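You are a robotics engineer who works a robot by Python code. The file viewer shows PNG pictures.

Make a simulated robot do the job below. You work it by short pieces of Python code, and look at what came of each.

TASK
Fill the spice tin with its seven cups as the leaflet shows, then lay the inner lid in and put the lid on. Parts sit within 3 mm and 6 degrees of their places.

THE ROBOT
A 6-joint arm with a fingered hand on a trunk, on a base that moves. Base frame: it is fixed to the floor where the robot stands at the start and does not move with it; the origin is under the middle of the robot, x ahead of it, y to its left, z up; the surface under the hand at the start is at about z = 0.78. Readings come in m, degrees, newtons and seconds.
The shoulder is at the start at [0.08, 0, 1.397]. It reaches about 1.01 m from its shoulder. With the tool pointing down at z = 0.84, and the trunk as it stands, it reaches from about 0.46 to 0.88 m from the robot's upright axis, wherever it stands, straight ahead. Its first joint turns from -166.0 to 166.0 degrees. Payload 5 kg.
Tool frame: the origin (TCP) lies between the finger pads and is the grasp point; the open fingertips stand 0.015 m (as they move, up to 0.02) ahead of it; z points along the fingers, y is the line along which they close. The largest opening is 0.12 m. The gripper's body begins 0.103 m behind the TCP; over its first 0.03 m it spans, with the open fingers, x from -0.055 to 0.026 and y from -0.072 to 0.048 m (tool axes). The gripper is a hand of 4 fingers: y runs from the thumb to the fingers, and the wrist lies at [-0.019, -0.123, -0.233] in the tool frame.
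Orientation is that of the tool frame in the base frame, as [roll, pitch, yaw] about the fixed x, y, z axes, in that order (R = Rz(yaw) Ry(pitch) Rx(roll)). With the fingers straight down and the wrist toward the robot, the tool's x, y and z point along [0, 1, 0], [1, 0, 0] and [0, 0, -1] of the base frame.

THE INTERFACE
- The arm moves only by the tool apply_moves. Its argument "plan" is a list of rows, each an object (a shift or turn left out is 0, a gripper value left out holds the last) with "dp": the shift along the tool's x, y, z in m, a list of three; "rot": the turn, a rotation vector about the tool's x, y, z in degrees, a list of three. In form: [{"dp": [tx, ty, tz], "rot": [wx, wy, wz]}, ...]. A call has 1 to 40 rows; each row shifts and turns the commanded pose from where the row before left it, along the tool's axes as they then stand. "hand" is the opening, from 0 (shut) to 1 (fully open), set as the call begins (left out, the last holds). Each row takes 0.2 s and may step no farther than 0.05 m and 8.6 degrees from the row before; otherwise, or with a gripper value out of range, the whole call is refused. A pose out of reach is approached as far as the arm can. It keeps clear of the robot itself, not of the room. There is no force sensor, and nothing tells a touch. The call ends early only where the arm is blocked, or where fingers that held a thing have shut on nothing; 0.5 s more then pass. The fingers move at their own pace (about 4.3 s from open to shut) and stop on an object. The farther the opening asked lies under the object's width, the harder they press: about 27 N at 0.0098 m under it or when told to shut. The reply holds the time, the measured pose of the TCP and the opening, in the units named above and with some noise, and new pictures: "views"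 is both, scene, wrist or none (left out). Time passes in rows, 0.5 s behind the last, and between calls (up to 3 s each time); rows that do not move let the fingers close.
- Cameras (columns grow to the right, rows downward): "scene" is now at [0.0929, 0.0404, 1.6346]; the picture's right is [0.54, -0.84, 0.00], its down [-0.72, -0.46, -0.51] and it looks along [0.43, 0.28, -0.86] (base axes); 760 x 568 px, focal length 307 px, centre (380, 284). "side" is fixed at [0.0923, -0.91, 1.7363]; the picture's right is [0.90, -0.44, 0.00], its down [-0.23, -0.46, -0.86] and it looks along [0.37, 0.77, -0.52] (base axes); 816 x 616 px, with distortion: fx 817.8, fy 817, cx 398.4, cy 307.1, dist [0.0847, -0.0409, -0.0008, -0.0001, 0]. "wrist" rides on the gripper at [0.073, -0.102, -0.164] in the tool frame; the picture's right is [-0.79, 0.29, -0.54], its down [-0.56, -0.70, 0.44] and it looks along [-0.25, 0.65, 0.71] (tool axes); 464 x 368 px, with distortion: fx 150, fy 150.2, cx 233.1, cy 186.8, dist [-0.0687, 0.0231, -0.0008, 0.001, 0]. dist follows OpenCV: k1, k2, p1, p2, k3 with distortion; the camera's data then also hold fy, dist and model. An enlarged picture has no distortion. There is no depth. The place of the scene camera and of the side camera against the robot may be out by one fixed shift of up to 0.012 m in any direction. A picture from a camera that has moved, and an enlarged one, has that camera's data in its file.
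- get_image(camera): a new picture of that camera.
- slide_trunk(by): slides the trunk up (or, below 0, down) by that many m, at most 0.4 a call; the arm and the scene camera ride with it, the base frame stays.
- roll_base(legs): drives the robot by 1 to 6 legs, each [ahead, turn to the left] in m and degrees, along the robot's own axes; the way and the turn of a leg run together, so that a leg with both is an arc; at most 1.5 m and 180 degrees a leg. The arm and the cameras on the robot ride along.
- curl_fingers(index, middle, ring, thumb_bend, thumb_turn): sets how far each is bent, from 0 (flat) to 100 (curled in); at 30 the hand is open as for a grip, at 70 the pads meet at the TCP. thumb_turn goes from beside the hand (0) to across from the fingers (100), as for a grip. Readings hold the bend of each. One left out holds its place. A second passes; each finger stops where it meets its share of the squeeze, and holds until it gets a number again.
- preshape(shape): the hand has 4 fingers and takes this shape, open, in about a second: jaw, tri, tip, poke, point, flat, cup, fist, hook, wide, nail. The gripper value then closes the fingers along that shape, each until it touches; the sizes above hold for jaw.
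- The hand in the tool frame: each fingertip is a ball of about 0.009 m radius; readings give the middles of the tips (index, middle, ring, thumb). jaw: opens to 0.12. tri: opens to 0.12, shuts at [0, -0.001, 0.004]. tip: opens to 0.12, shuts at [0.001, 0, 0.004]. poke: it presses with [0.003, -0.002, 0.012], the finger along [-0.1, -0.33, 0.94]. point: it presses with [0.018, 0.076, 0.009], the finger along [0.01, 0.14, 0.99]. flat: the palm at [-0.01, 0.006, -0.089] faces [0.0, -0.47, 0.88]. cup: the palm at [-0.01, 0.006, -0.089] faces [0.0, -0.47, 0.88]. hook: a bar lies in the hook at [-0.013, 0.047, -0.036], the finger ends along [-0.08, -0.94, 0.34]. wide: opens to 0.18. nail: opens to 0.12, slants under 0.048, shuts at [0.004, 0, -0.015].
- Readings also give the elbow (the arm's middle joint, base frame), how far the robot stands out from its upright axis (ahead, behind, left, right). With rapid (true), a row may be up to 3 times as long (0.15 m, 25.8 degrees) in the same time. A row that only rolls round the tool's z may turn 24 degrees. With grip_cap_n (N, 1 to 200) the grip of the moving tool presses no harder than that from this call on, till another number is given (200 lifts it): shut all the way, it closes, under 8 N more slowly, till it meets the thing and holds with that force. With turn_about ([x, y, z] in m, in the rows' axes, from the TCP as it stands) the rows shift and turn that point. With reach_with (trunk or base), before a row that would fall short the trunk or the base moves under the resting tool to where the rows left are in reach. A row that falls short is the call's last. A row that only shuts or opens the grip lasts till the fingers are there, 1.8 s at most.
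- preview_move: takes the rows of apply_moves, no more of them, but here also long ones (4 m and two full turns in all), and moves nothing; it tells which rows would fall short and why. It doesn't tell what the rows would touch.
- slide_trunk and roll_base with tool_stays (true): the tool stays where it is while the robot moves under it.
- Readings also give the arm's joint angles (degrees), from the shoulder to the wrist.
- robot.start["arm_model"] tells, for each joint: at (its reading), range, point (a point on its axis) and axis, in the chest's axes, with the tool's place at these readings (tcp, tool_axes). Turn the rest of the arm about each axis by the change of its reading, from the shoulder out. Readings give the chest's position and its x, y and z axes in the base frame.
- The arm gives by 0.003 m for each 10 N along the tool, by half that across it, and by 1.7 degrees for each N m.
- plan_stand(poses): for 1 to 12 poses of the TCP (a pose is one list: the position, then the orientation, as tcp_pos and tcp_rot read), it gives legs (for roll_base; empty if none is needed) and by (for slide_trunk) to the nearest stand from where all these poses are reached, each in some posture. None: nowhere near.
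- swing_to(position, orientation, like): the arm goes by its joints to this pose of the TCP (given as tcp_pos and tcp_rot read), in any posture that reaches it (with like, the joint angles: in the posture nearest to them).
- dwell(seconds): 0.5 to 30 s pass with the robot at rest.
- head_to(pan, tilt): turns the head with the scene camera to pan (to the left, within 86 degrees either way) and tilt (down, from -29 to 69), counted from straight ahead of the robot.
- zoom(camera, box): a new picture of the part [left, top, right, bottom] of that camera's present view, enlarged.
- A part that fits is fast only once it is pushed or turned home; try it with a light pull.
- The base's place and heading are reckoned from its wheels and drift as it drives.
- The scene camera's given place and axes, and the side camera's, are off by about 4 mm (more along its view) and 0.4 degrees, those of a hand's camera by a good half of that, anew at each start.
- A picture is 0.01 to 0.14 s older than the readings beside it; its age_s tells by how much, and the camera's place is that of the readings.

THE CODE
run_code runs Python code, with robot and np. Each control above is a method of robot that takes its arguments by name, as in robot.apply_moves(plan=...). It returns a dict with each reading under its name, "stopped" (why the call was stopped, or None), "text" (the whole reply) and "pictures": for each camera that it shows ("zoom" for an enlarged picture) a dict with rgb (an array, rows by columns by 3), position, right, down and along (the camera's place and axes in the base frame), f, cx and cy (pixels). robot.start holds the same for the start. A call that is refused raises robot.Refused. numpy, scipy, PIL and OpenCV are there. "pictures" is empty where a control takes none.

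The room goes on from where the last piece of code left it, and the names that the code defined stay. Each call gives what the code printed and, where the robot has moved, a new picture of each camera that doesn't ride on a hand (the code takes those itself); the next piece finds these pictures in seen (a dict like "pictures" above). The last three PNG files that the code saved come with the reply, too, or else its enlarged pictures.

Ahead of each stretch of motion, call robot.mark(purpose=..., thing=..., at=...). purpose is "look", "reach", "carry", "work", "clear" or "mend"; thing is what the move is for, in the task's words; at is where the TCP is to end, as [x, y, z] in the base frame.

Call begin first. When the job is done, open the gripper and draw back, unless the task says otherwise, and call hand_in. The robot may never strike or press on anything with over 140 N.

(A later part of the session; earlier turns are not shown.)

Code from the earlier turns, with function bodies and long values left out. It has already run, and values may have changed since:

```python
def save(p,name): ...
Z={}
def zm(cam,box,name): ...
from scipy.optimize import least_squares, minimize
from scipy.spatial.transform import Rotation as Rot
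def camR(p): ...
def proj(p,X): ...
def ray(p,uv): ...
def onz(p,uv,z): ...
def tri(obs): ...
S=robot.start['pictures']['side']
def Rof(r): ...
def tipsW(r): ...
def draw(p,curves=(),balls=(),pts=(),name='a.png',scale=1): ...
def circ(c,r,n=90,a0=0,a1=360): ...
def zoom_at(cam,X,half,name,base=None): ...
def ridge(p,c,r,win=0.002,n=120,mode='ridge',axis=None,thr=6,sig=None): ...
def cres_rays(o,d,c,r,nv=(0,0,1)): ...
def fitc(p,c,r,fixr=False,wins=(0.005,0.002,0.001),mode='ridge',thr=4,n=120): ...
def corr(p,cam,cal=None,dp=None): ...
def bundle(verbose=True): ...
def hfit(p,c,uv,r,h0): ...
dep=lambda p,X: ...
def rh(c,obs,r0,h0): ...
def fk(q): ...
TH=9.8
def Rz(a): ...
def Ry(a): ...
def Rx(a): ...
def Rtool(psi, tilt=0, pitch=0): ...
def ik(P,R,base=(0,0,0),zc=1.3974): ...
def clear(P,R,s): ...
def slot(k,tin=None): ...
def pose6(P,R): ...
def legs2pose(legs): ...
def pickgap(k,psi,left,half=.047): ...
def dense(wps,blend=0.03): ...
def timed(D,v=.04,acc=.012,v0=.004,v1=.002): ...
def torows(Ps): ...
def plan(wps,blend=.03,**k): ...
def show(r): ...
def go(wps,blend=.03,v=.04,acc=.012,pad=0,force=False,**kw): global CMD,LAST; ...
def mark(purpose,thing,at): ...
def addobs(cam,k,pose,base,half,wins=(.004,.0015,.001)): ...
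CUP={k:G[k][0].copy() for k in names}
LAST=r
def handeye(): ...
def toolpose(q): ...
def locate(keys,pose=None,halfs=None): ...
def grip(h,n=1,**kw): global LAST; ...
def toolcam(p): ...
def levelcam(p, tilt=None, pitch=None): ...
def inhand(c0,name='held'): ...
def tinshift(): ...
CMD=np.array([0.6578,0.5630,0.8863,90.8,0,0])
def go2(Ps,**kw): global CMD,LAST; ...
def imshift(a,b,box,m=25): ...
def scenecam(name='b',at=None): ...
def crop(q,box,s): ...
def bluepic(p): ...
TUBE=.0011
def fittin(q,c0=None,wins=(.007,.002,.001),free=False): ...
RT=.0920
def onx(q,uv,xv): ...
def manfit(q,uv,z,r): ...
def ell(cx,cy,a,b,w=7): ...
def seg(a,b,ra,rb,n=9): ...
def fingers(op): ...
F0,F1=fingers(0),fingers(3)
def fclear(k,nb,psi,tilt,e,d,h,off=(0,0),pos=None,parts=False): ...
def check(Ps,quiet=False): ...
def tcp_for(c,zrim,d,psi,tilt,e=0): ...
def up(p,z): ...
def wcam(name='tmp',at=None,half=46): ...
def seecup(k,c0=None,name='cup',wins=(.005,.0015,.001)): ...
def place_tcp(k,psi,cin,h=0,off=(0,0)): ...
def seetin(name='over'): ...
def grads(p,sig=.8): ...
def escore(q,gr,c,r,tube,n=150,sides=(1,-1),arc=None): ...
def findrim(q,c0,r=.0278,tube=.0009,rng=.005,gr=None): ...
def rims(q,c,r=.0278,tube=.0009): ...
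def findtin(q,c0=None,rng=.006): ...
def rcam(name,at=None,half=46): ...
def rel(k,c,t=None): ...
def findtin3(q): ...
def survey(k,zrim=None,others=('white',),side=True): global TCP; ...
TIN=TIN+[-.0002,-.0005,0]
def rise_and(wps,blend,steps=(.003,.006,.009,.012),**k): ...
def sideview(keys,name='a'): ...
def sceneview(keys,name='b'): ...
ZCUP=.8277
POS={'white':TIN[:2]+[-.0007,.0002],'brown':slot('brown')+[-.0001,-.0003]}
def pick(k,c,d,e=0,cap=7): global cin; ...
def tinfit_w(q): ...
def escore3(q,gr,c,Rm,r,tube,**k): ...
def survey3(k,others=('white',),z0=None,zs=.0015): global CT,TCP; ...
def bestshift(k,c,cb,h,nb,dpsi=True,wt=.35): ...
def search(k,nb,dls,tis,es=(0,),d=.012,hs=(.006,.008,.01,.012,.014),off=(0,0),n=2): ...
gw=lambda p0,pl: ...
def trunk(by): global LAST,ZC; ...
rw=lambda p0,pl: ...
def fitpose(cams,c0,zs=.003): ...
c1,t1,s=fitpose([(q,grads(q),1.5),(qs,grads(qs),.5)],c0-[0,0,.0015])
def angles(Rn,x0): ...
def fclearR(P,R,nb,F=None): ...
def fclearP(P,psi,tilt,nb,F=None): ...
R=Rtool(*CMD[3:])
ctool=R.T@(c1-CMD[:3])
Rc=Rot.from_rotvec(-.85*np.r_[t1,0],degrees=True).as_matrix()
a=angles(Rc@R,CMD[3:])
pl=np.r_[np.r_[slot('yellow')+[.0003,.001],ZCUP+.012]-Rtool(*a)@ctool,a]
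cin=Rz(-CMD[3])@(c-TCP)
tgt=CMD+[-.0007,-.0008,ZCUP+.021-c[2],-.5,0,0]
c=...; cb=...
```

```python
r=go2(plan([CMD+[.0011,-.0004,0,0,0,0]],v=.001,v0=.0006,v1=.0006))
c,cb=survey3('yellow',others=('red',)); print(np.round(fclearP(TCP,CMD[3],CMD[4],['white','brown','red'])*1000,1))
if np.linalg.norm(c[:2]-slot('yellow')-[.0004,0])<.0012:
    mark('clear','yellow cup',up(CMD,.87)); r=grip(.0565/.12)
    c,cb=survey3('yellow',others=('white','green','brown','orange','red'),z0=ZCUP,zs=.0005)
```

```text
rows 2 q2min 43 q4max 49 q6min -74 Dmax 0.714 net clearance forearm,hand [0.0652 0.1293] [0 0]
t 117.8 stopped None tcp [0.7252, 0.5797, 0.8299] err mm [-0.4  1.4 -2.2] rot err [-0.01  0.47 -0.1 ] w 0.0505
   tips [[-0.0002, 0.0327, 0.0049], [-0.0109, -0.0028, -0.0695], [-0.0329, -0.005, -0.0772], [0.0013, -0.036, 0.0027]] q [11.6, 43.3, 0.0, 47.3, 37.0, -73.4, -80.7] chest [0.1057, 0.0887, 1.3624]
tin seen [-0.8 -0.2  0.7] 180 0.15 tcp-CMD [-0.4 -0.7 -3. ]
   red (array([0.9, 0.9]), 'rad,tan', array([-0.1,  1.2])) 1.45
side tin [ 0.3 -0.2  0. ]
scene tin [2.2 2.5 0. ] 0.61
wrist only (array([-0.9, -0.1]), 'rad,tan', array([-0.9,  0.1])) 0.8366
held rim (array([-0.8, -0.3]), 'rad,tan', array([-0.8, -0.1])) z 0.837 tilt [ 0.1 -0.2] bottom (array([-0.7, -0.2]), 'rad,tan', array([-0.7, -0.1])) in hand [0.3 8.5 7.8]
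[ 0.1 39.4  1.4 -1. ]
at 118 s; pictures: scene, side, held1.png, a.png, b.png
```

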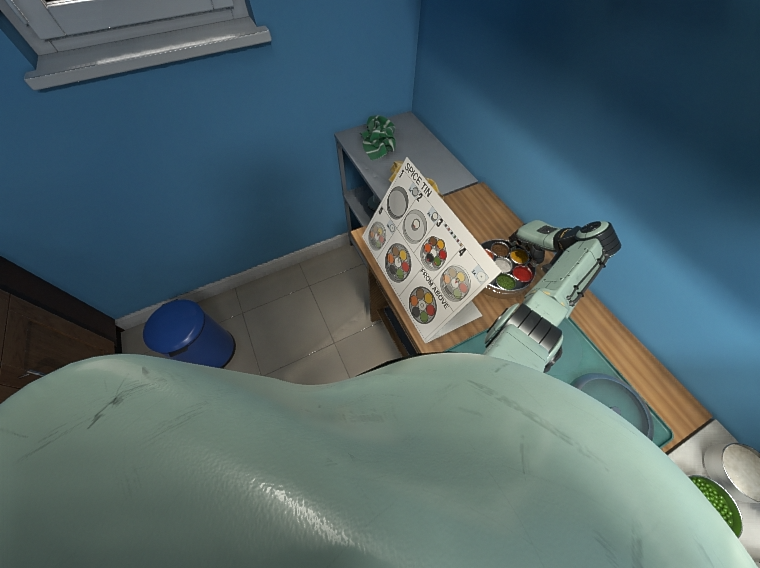

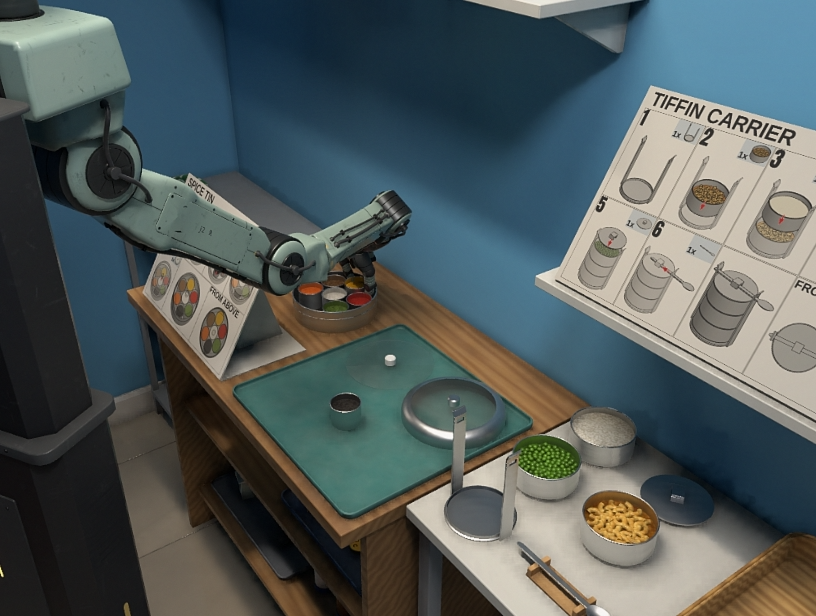

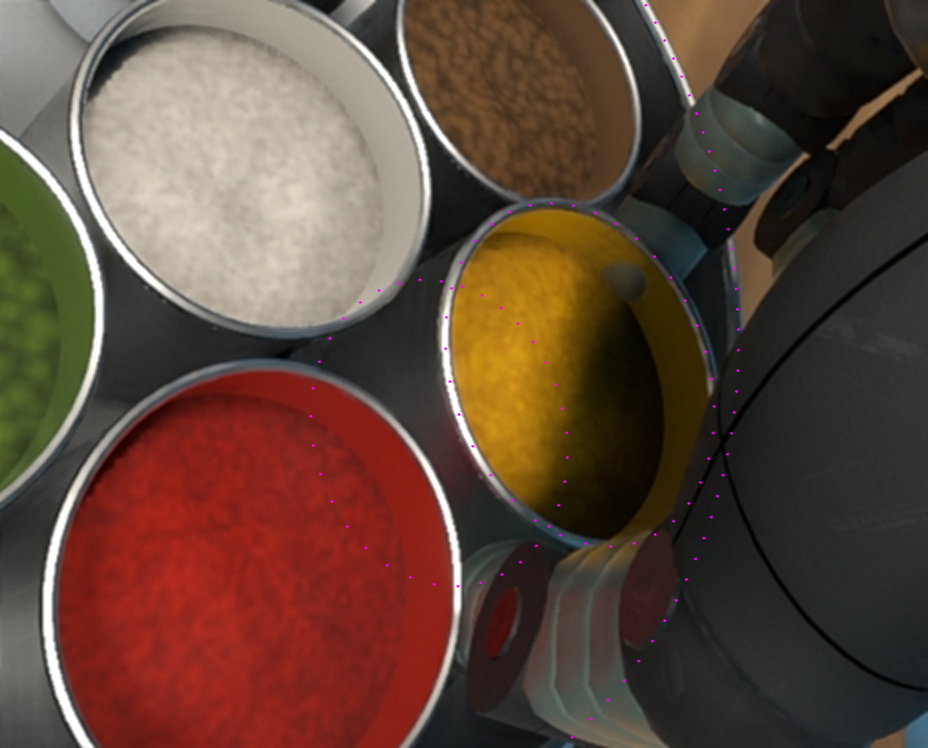

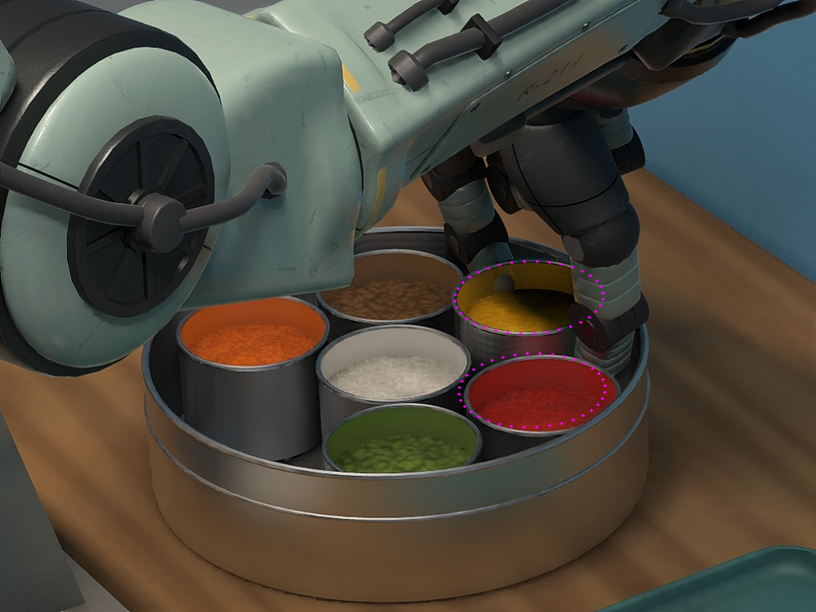

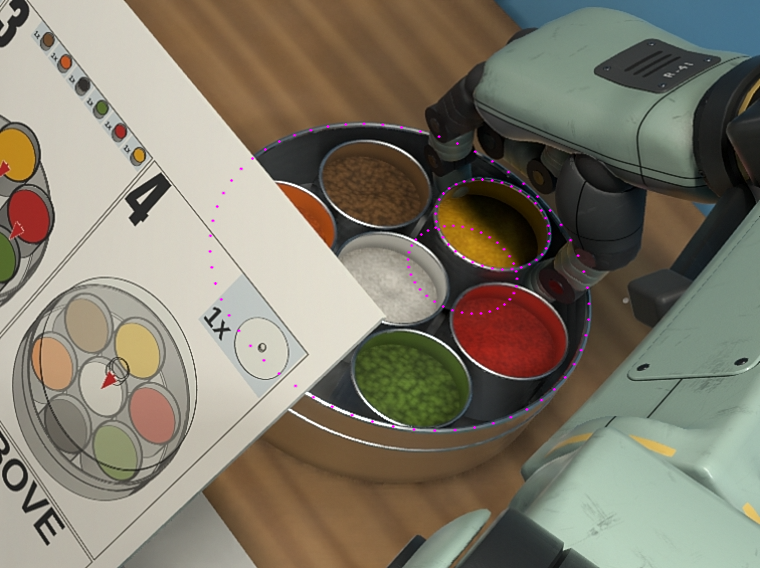

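```python
mark('clear','yellow cup',up(CMD,.87)); r=grip(.0565/.12)
c,cb=survey3('yellow',others=('white','green','brown','orange','red'),z0=ZCUP,zs=.0005)
```

```text
t 119.1 stopped None tcp [0.7253, 0.5797, 0.8298] err mm [-0.3  1.4 -2.3] rot err [-0.01  0.47 -0.1 ] w 0.0556
   tips [[0.0001, 0.037, 0.0058], [-0.0104, -0.0052, -0.0575], [-0.0334, -0.0065, -0.0693], [0.0006, -0.0378, 0.004]] q [11.6, 43.3, 0.0, 47.2, 37.0, -73.3, -80.8] chest [0.1056, 0.0887, 1.3624]
   bend [51.0, 94.0, 97.0, 52.0, 100.0]
tin seen [-0.8 -0.2  0.7] 177 0.15 tcp-CMD [-0.2 -0.8 -2.9]
   white [-1.2  0.3] 0.98
   green (array([-0. ,  0.6]), 'rad,tan', array([-0.6, -0.3])) 1.31
   brown (array([-0.8, -0.2]), 'rad,tan', array([-0.4,  0.7])) 1.19
   orange (array([-1.5,  0.7]), 'rad,tan', array([1.5, 0.7])) 1.24
   red (array([0.8, 0.7]), 'rad,tan', array([-0.,  1.])) 1.42
side tin [ 0.3 -0.2  0. ]
scene tin [1.1 2.6 0. ] 0.61
wrist only (array([-1.4, -0.4]), 'rad,tan', array([-1.5, -0.1])) 0.8277
held rim (array([-1.6, -1. ]), 'rad,tan', array([-1.7, -0.7])) z 0.8286 tilt [-1.1  0.8] bottom (array([-2.2, -1.7]), 'rad,tan', array([-2.4, -1.4])) in hand [-0.2  9.5 -0.6]
at 119 s; pictures: scene, side, held1.png, a.png, b.png
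```

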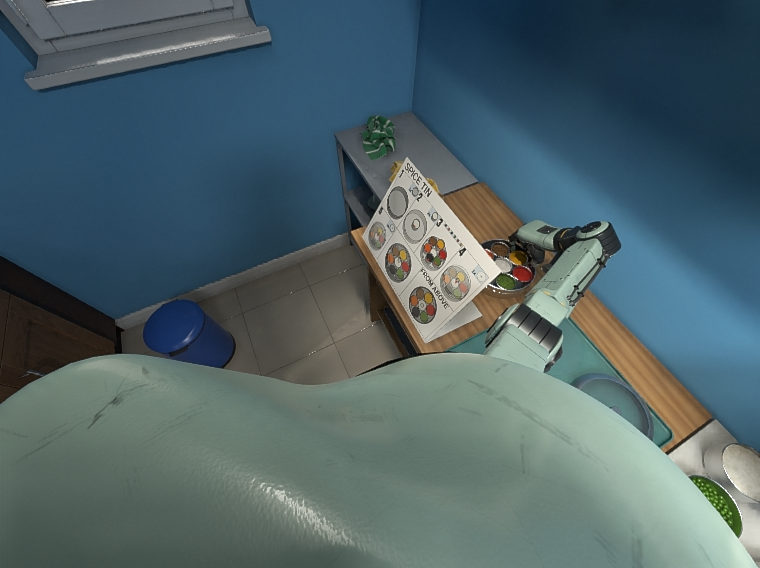

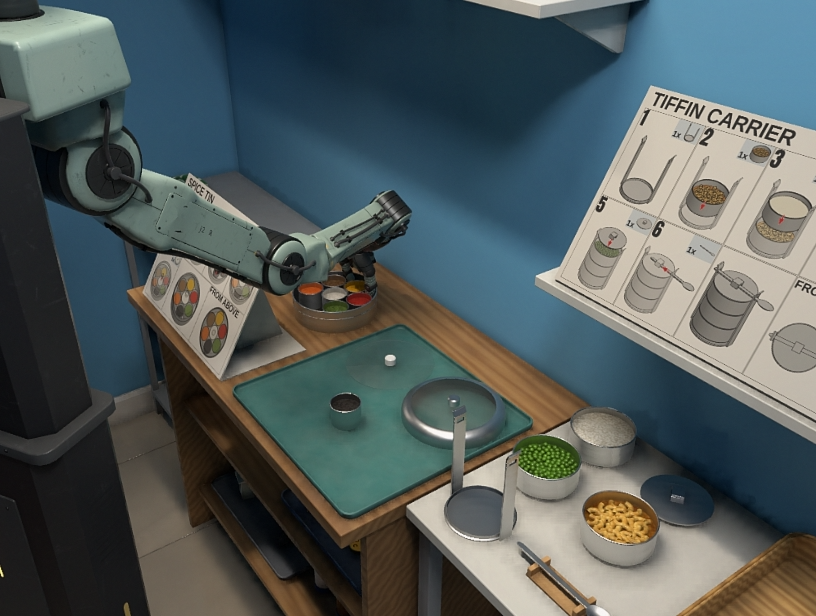

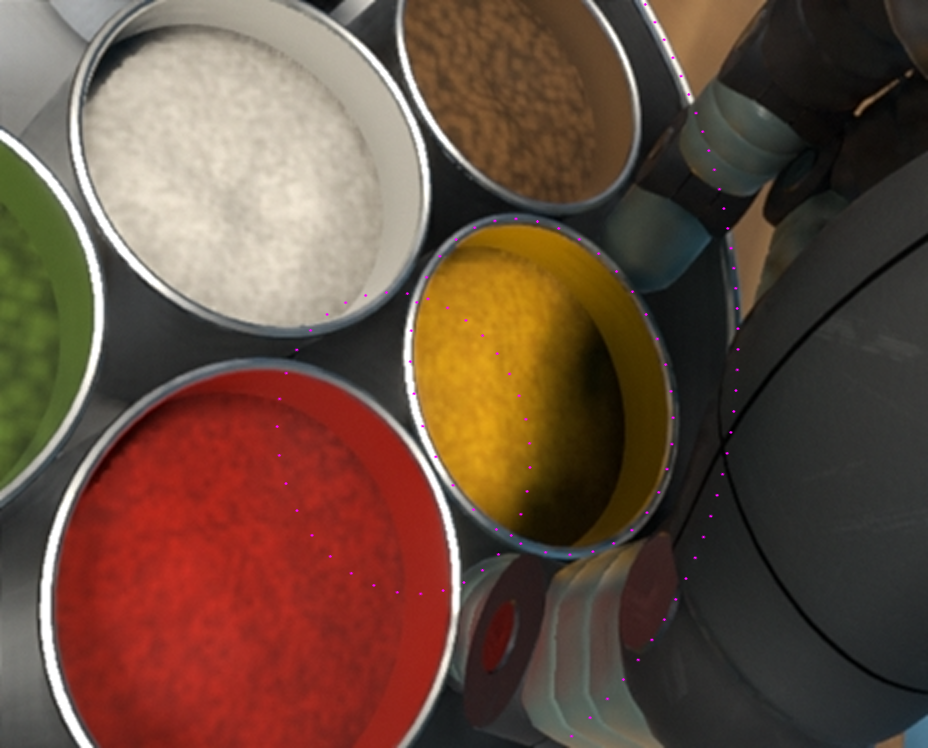

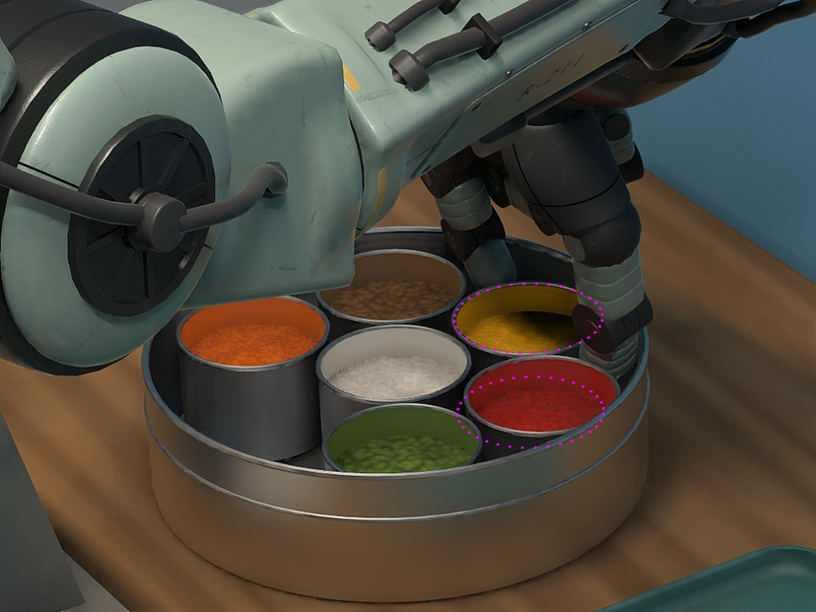

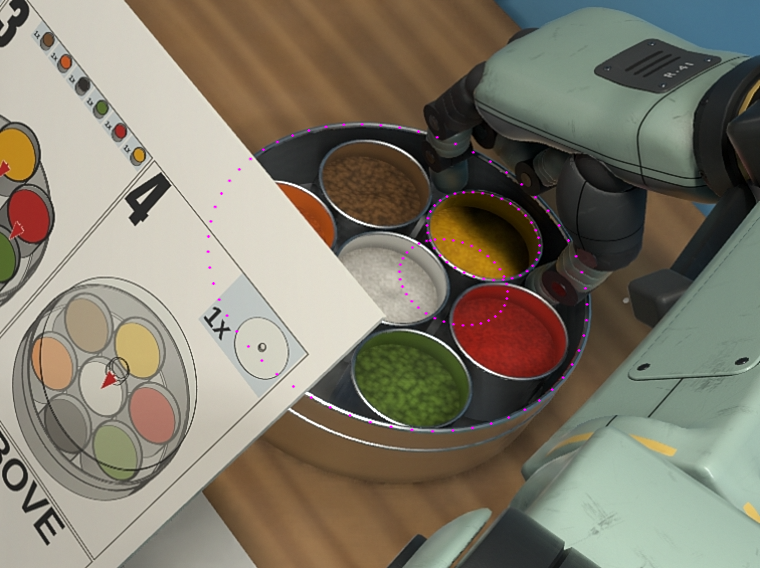

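```python
pk=tcp_for(CUP['black'],.8293,.014,42,-10,.0082)
mark('reach','black cup',pk)
Ps=rise_and([up(CMD,.876),[.69,.39,.878,78,0,-1],up(pk,.862)],[.012,.12])
r=go2(Ps)
c=seecup('black'); P,R,x,_=locate(['black'])
ks=['white','brown','orange','green','red','yellow']; sideview(ks); sceneview(ks)
POS['orange']=slot('orange')+[-.0009,.0003]
search('black',['white','orange','green'],np.arange(-3,4,1),(-8,),es=(.007,.008,.009,.010),d=.012,hs=(.008,.01,.012))
```

```text
rows 19 q2min -6 q4max 126 q6min -101 Dmax 0.714 net clearance forearm,hand [0.0658 0.108 ] [0 7]
t 123.3 stopped None tcp [0.5207, 0.1985, 0.8622] err mm [-0.3  2.6  0.2] rot err [ 0. -0. -0.] w 0.0557
   tips [[0.0001, 0.037, 0.0058], [-0.0111, -0.0034, -0.055], [-0.033, -0.0086, -0.0649], [0.0006, -0.0378, 0.004]] q [52.6, -6.1, 0.0, 125.8, 35.6, -100.7, -38.5] chest [0.1056, 0.0886, 1.3624]
black seen minus map [ 0.8542 -0.1737  0.    ] 104 0.14
   black [1.1 1.8 0. ] 69 0.00014
cam corr [-0.5209 -1.3786 -0.6592] [-0.0425  0.044  -0.0189] 
true tcp [0.5205 0.1963 0.8614] minus CMD [-0.5074  0.4056 -0.5871] rot [ 0.0044  0.0267 -0.0002]
side: tin [0.1 0.1 0. ] 0.75
    white [-0.9  0.6] 0.65
    brown (array([-0.1,  0.1]), 'rad,tan', array([0.1, 0.2])) 1.05
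    orange (array([-0.8,  0.8]), 'rad,tan', array([1.1, 0.1])) 1.05
    green (array([3.9, 0.8]), 'rad,tan', array([-2.1,  3.4])) 0.25
    red (array([1. , 1.3]), 'rad,tan', array([-0.4,  1.7])) 0.7
    yellow (array([-1.1,  0.1]), 'rad,tan', array([-1.1,  0.3])) 1.08
scene: tin [1.9 2.6 0. ] 0.75
    white [-0.7  0.1] 0.8
    brown (array([-0.1, -0.6]), 'rad,tan', array([-0.6, -0.1])) 1.32
    orange (array([-0.8,  0.1]), 'rad,tan', array([0.6, 0.5])) 0.45
    green (array([0.6, 0.6]), 'rad,tan', array([-0.7,  0.3])) 1.16
    red (array([1.4, 0.6]), 'rad,tan', array([0.4, 1.4])) 1.39
    yellow (array([-1.1, -0.5]), 'rad,tan', array([-1.2, -0.3])) 1.27
black ['white', 'orange', 'green']
  h 0.008 [(0.4, 90.0, -8, 9.0, [0.4, 29.0, 1.2, 1.1], 0.042, -97), (0.3, 89.0, -8, 9.0, [0.3, 28.8, 0.5, 1.8], 0.042, -97)]
  h 0.01 [(1.0, 90.0, -8, 9.0, [1.0, 30.9, 1.9, 1.6], 0.042, -97), (0.7, 90.0, -8, 8.0, [1.8, 30.8, 0.9, 0.7], 0.042, -97)]
  h 0.012 [(1.2, 90.0, -8, 9.0, [1.2, 32.9, 2.6, 2.0], 0.041, -97), (1.1, 90.0, -8, 8.0, [2.0, 32.7, 1.6, 1.1], 0.042, -97)]
at 123 s; pictures: scene, side, tmp.png, a.png, b.png
```

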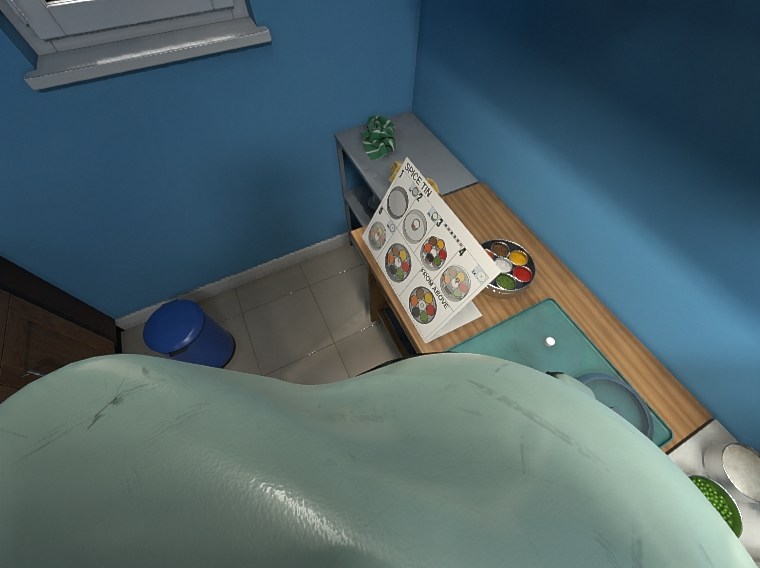

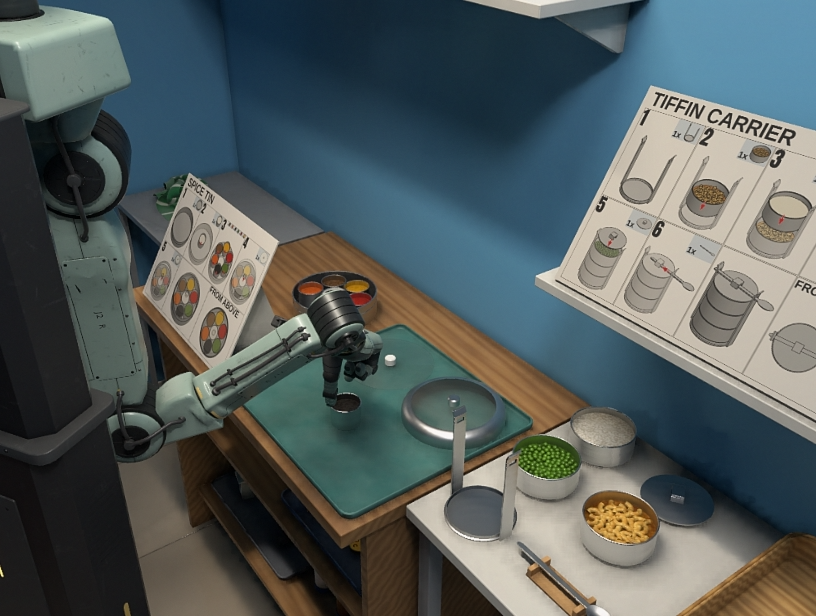

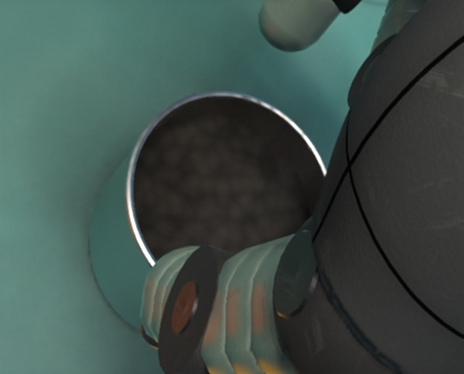

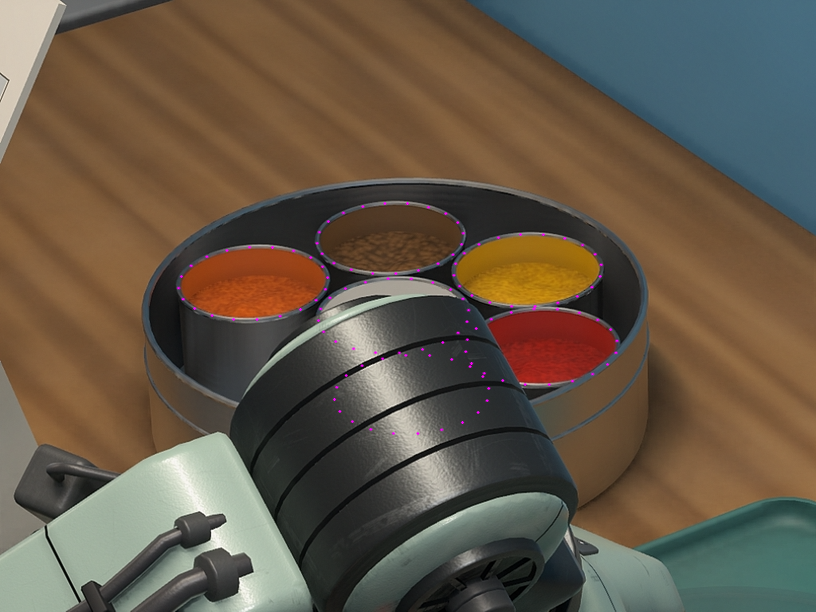

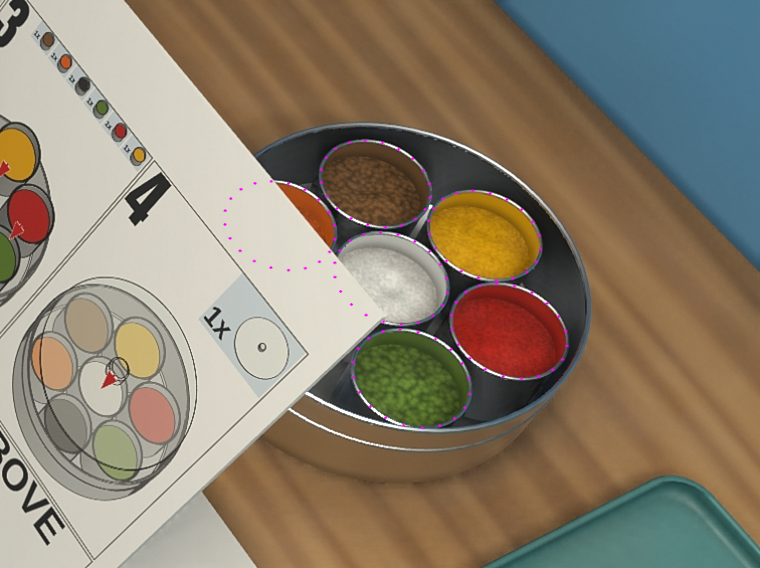

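```python
pick('black',CUP['black']+[.0007,-.0003,0],.0145,e=.0078,cap=7)
assert .047<LAST['grip_width']<.055
pl=place_tcp('black',90+TH,cin+[.0005,-.0005,-.002],.010); pl[4:]=[-8.8,-2.2]; pl[:3]+=[-.0005,.001,0]
mark('carry','black cup',pl)
r=go2(plan([up(CMD,.87),np.r_[.675,.39,.882,78,pl[4],pl[5]],up(pl,.877)],blend=[.025,.12],v=.035,acc=.009,v0=.003,v1=.001))
cin=cin+[.0005,-.0005,-.0015]
c,cb=survey3('black',others=('green','orange'))
for h in (.008,.010,.012): bestshift('black',c,cb,h,['white','orange','green'])
```

```text
rows 7 q2min -8 q4max 126 q6min -101 Dmax 0.444 net clearance forearm,hand [0.1594 0.1525] [7 7]
t 125.0 stopped None tcp [0.5222, 0.1984, 0.8199] err mm [-0.   2.9  0.6] rot err [ 0. -0. -0.] w 0.0671
   tips [[-0.0001, 0.0432, 0.0047], [-0.0111, -0.0034, -0.055], [-0.033, -0.0086, -0.0649], [-0.0005, -0.0444, 0.0037]] q [52.4, -8.1, 0.0, 120.2, 34.8, -94.5, -42.8] chest [0.1055, 0.0886, 1.3624]
cup from tips middle (along, across, up) [ 0.2479 -8.9871 14.5105] 0.6159960542684779
t 126.5 stopped None tcp [0.5223, 0.1985, 0.82] err mm [0.1 3.  0.7] rot err [ 0. -0. -0.] w 0.0496
   tips [[-0.0003, 0.0335, 0.0042], [-0.0111, -0.0034, -0.0617], [-0.033, -0.0076, -0.0711], [0.0005, -0.0357, 0.0037]] q [52.4, -8.1, 0.0, 120.2, 34.8, -94.5, -42.8] chest [0.1056, 0.0886, 1.3624]
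   bend [53.0, 96.0, 98.0, 54.0, 100.0]
in hand [ 0.2615 -8.1764 10.0151] 0.5751311825860372 from tips [ 0.2615 -9.1721 14.5105]
  rows 18 q2min -8 q4max 125 q6min -102 Dmax 0.638 net clearance forearm,hand [0.0477 0.0365] [18 18]
t 130.6 stopped None tcp [0.5926, 0.5583, 0.8757] err mm [ 0.9  3.3 -1.3] rot err [ 0.02  0.31 -0.45] w 0.0489
   tips [[-0.0003, 0.0335, 0.0042], [-0.0112, -0.0034, -0.0689], [-0.0335, -0.0048, -0.0781], [0.0005, -0.0357, 0.0037]] q [9.2, 31.8, 0.0, 74.9, 39.8, -96.6, -57.5] chest [0.1057, 0.0886, 1.3624]
tin seen [-0.3  0.3  1. ] 201 0.17 tcp-CMD [ 2.1  0.2 -2.5]
   green (array([0.6, 0.4]), 'rad,tan', array([-0.5,  0.4])) 0.91
   orange (array([-1.7, -0.3]), 'rad,tan', array([0.9, 1.5])) 0.17
side tin [0. 0. 0.]
scene tin [2.5 2.6 0. ] 0.31
wrist only (array([1.7, 0.3]), 'rad,tan', array([-1.7,  0. ])) 0.883
held rim (array([ 1.6, -0. ]), 'rad,tan', array([-1.6,  0.3])) z 0.8836 tilt [-0.1 -0.7] bottom (array([ 2.1, -0.1]), 'rad,tan', array([-2.1,  0.4])) in hand [-0.4 -8.5  9.1]
h 0.008 shift [-1.5  0.4 -0.4] clear [ 0.7 27.5  0.7  0.7] cup (array([0.4, 0.3]), 'rad,tan', array([-0.5, -0.2]))
h 0.01 shift [-1.5  0.4 -0.2] clear [ 1.  29.5  1.5  1. ] cup (array([0.4, 0.4]), 'rad,tan', array([-0.5, -0.3]))
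h 0.012 shift [-1.5  0.5  0. ] clear [ 1.4 31.5  2.3  1.4] cup (array([0.4, 0.4]), 'rad,tan', array([-0.5, -0.3]))
at 131 s; pictures: scene, side, held1.png, a.png, b.png
```

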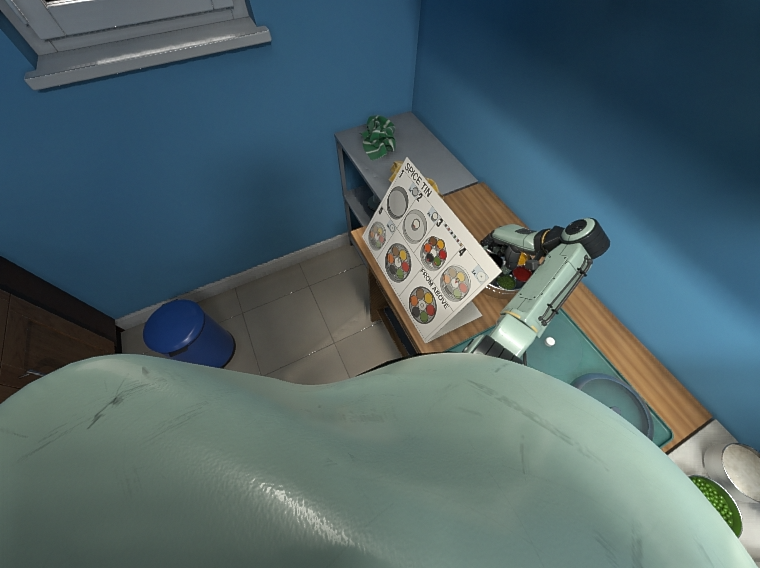

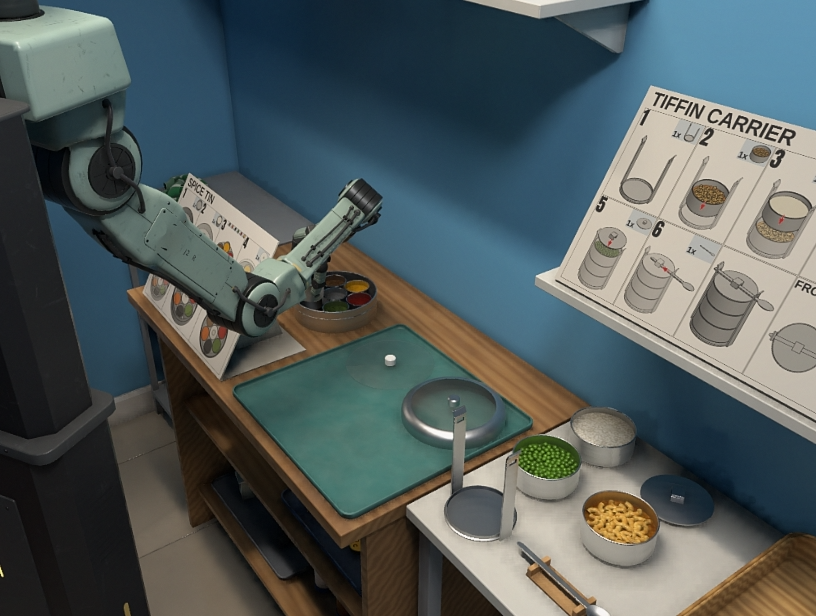

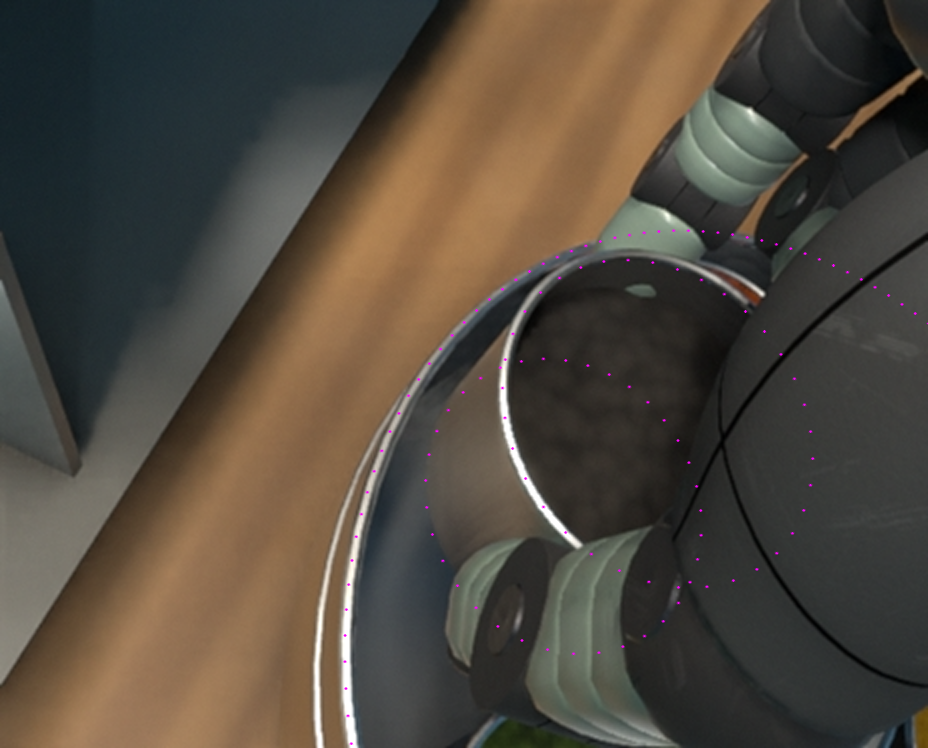

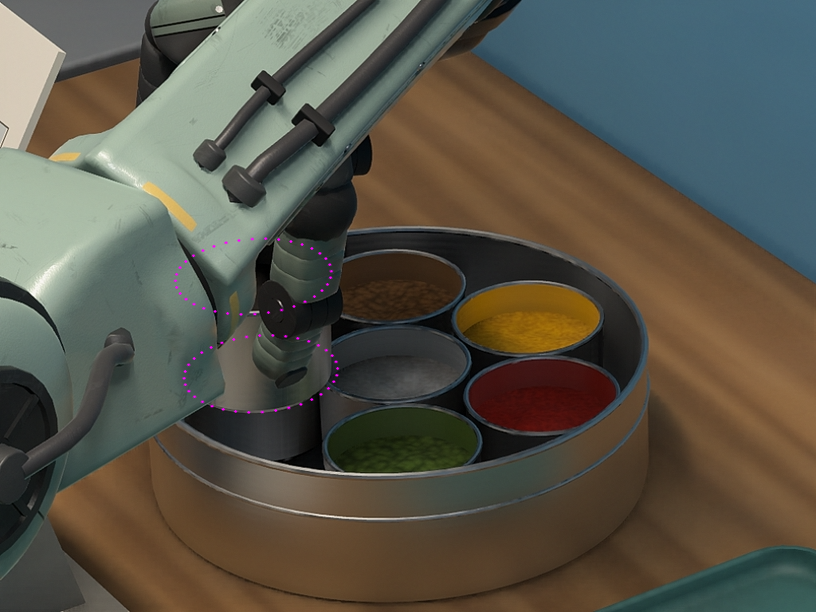

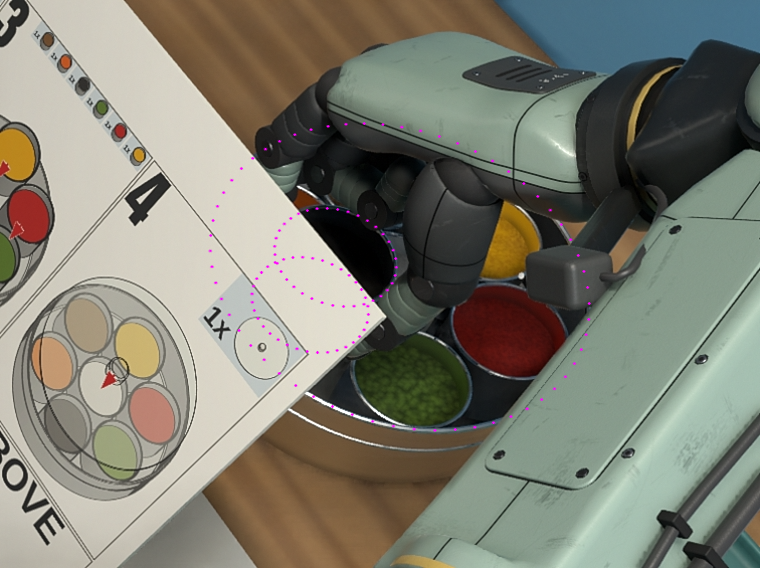

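```python
def cams3():
    q=rcam('over',TIN,92); ct,uv,e=tinfit_w(q); sh=ct-TIN
    qw=rcam('held1'); qw['position']=qw['position']-sh
    qs=corr(zoom_at('side',TIN+[0,0,.01],51,'a',S),'side'); ts,s=findtin(qs,rng=.002); qs['position']=qs['position']-(ts-TIN)
    qc=corr(zoom_at('scene',TIN,47,'b'),'scene'); tc,s=findtin(qc,TIN+[.002,.0025,0],rng=.002); qc['position']=qc['position']-(tc-TIN)
    return qw,qs,qc
qw,qs,qc=cams3()
uvr=ridge(qw,c,.0278,.002,n=120,thr=10); uvr=uvr[(uvr[:,0]<365)&(uvr[:,1]<272)&~((uvr[:,0]>290)&(uvr[:,1]>200))]
obs=[(qw,uvr,0,.0278,.5),(qw,np.array([(431,470),(436,430),(456,388),(436,520),(450,560)])/2-.25,.0403,.0277,1),(qs,[(225,313),(240,312),(255,310)],0,.0278,.7),(qs,[(225,408),(260,412),(295,405),(322,390)],.0403,.0277,1),(qc,[(340,209),(370,222),(390,247),(394,272),(383,292)],0,.0278,.7)]
def f(x):
    Rm=Rot.from_rotvec(np.r_[x[3:],0],degrees=True).as_matrix(); cc=c+x[:3]*.001
    return np.concatenate([cres_rays(q_['position'],ray(q_,uv),cc-Rm[:,2]*dz,r_,Rm[:,2])*w/.0003 for q_,uv,dz,r_,w in obs])
s=least_squares(f,np.zeros(5),loss='soft_l1'); Rm=Rot.from_rotvec(np.r_[s.x[3:],0],degrees=True).as_matrix(); c2=c+s.x[:3]*.001; cb2=c2-Rm[:,2]*.0403
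print(s.x,np.sqrt(np.diag(np.linalg.inv(s.jac.T@s.jac))),np.round(s.fun[-17:],1)); print(rel('black',c2),rel('black',cb2),c2[2])
cv=[c2+circ([0,0,0],.0278,36)@Rm.T,cb2+circ([0,0,0],.0277,36)@Rm.T]
draw(qw,curves=cv,name='held1.png',scale=2); draw(crop(qs,(150,220,400,450),3),curves=cv,name='a.png'); draw(crop(qc,(250,170,460,380),4),curves=cv,name='b.png')
print('vs pick',imshift(Z['ref'],qw,(240,150,290,270)),imshift(Z['ref'],qw,(270,115,360,150)))
```

```text
[-0.2874  0.5404  0.2533  2.151  -0.0324] [0.1314 0.2382 0.2968 0.4462 0.4521] [-1.9 -0.5  1.2 -1.4  0.1 -0.1 -2.1 -3.7 -0.5  1.6  1.1  0.7 -1.4 -0.2 -0.2  0.6  0.2]
(array([1.3, 0.5]), 'rad,tan', array([-1.4, -0.3])) (array([1.3, 2. ]), 'rad,tan', array([-1.7, -1.8])) 0.8838638882159745
vs pick (np.float64(0.56), np.float64(0.78), 0.95) (np.float64(-0.33), np.float64(0.56), 0.91)
at 131 s; pictures: held1.png, a.png, b.png
```

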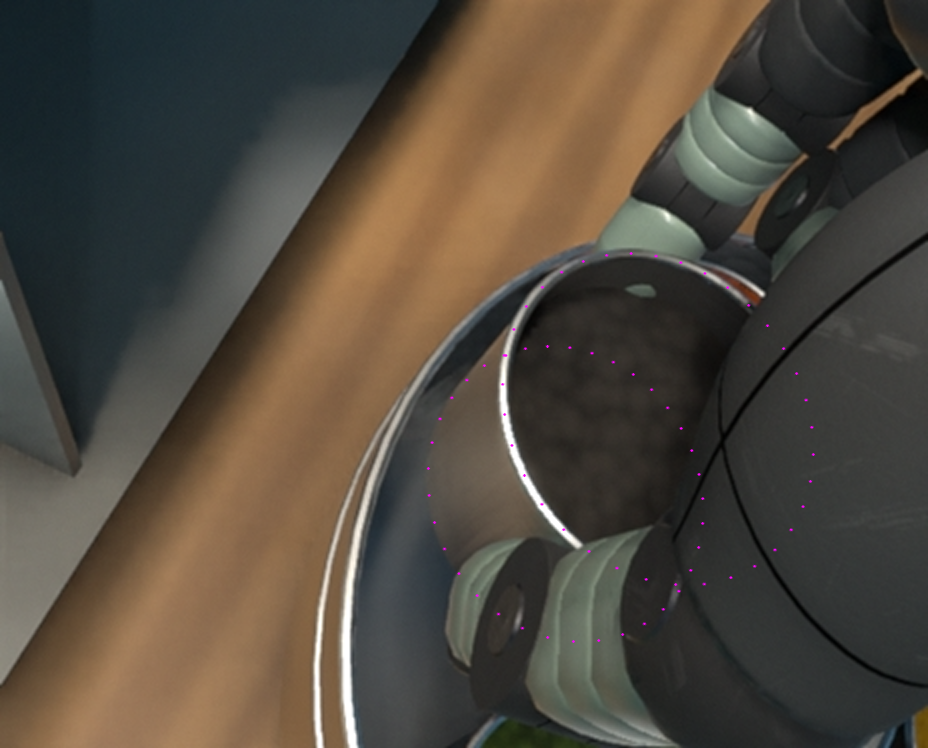

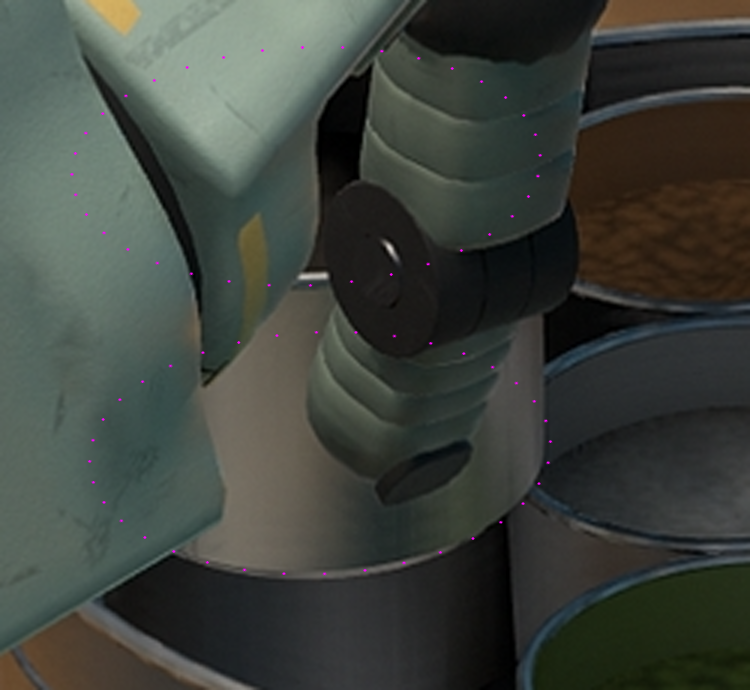

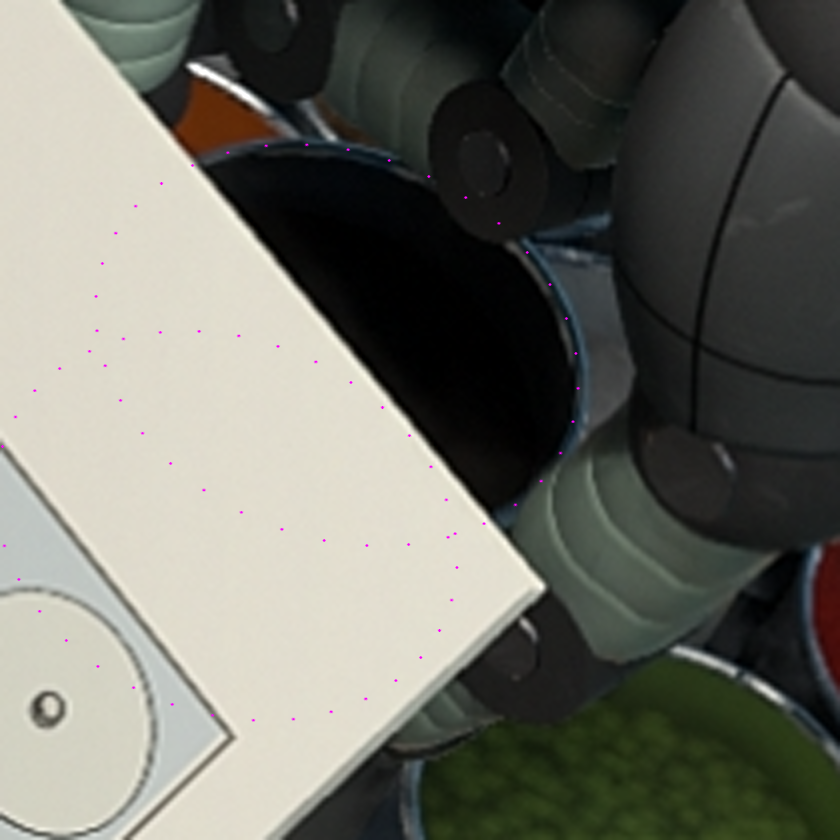

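```python
cin=np.array([.0003,-.0083,.0095])
tgt=CMD+[-.0012,-.0007,ZCUP+.022-c2[2],0,0,0]; tgt[5]=-.1
r=go2(plan([up(tgt,CMD[2]-.005),tgt],blend=.002,v=.008,acc=.004,v0=.003,v1=.001))
c,cb=survey3('black',others=('green','orange'))
for h in (.008,.010,.012): bestshift('black',c,cb,h,['white','orange','green'])
```

```text
rows 7 q2min 31 q4max 76 q6min -97 Dmax 0.652 net clearance forearm,hand [0.0412 0.032 ] [5 3]
t 132.5 stopped None tcp [0.5927, 0.557, 0.8424] err mm [ 2.2  2.7 -0.4] rot err [ 0.03  0.41 -0.23] w 0.0489
   tips [[-0.0003, 0.0335, 0.0042], [-0.0112, -0.0034, -0.0689], [-0.0335, -0.0048, -0.0781], [0.0005, -0.0357, 0.0037]] q [8.5, 31.5, 0.0, 70.6, 37.5, -93.5, -59.8] chest [0.1056, 0.0888, 1.3624]
tin seen [-0.5 -0.1 -0.4] 188 0.14 tcp-CMD [ 2.3  0.2 -1.4]
   green (array([0.9, 0.5]), 'rad,tan', array([-0.8,  0.7])) 0.74
   orange (array([3.1, 0.3]), 'rad,tan', array([-1.8, -2.6])) 0.06
side tin [-0.   0.1  0. ]
scene tin [2.  2.9 0. ] 0.24
wrist only (array([0.2, 0. ]), 'rad,tan', array([-0.2,  0. ])) 0.8509
held rim (array([ 0.4, -0.5]), 'rad,tan', array([-0.3,  0.5])) z 0.8515 tilt [0.8 1. ] bottom (array([-0.3,  0.1]), 'rad,tan', array([ 0.3, -0.2])) in hand [-0.1 -8.3 10.1]
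h 0.008 shift [-0.3 -0.2 -0.1] clear [ 0.4 25.7  0.4  0.4] cup (array([-0.4, -0.3]), 'rad,tan', array([0.5, 0.2]))
h 0.01 shift [-0.2 -0.  -0.2] clear [ 0.8 27.6  0.8  0.8] cup (array([-0.3, -0.1]), 'rad,tan', array([0.3, 0. ]))
h 0.012 shift [-0.2  0.5 -0.2] clear [ 1.2 29.6  1.2  1.2] cup (array([-0.2,  0.4]), 'rad,tan', array([ 0.2, -0.4]))
at 132 s; pictures: scene, side, held1.png, a.png, b.png
```

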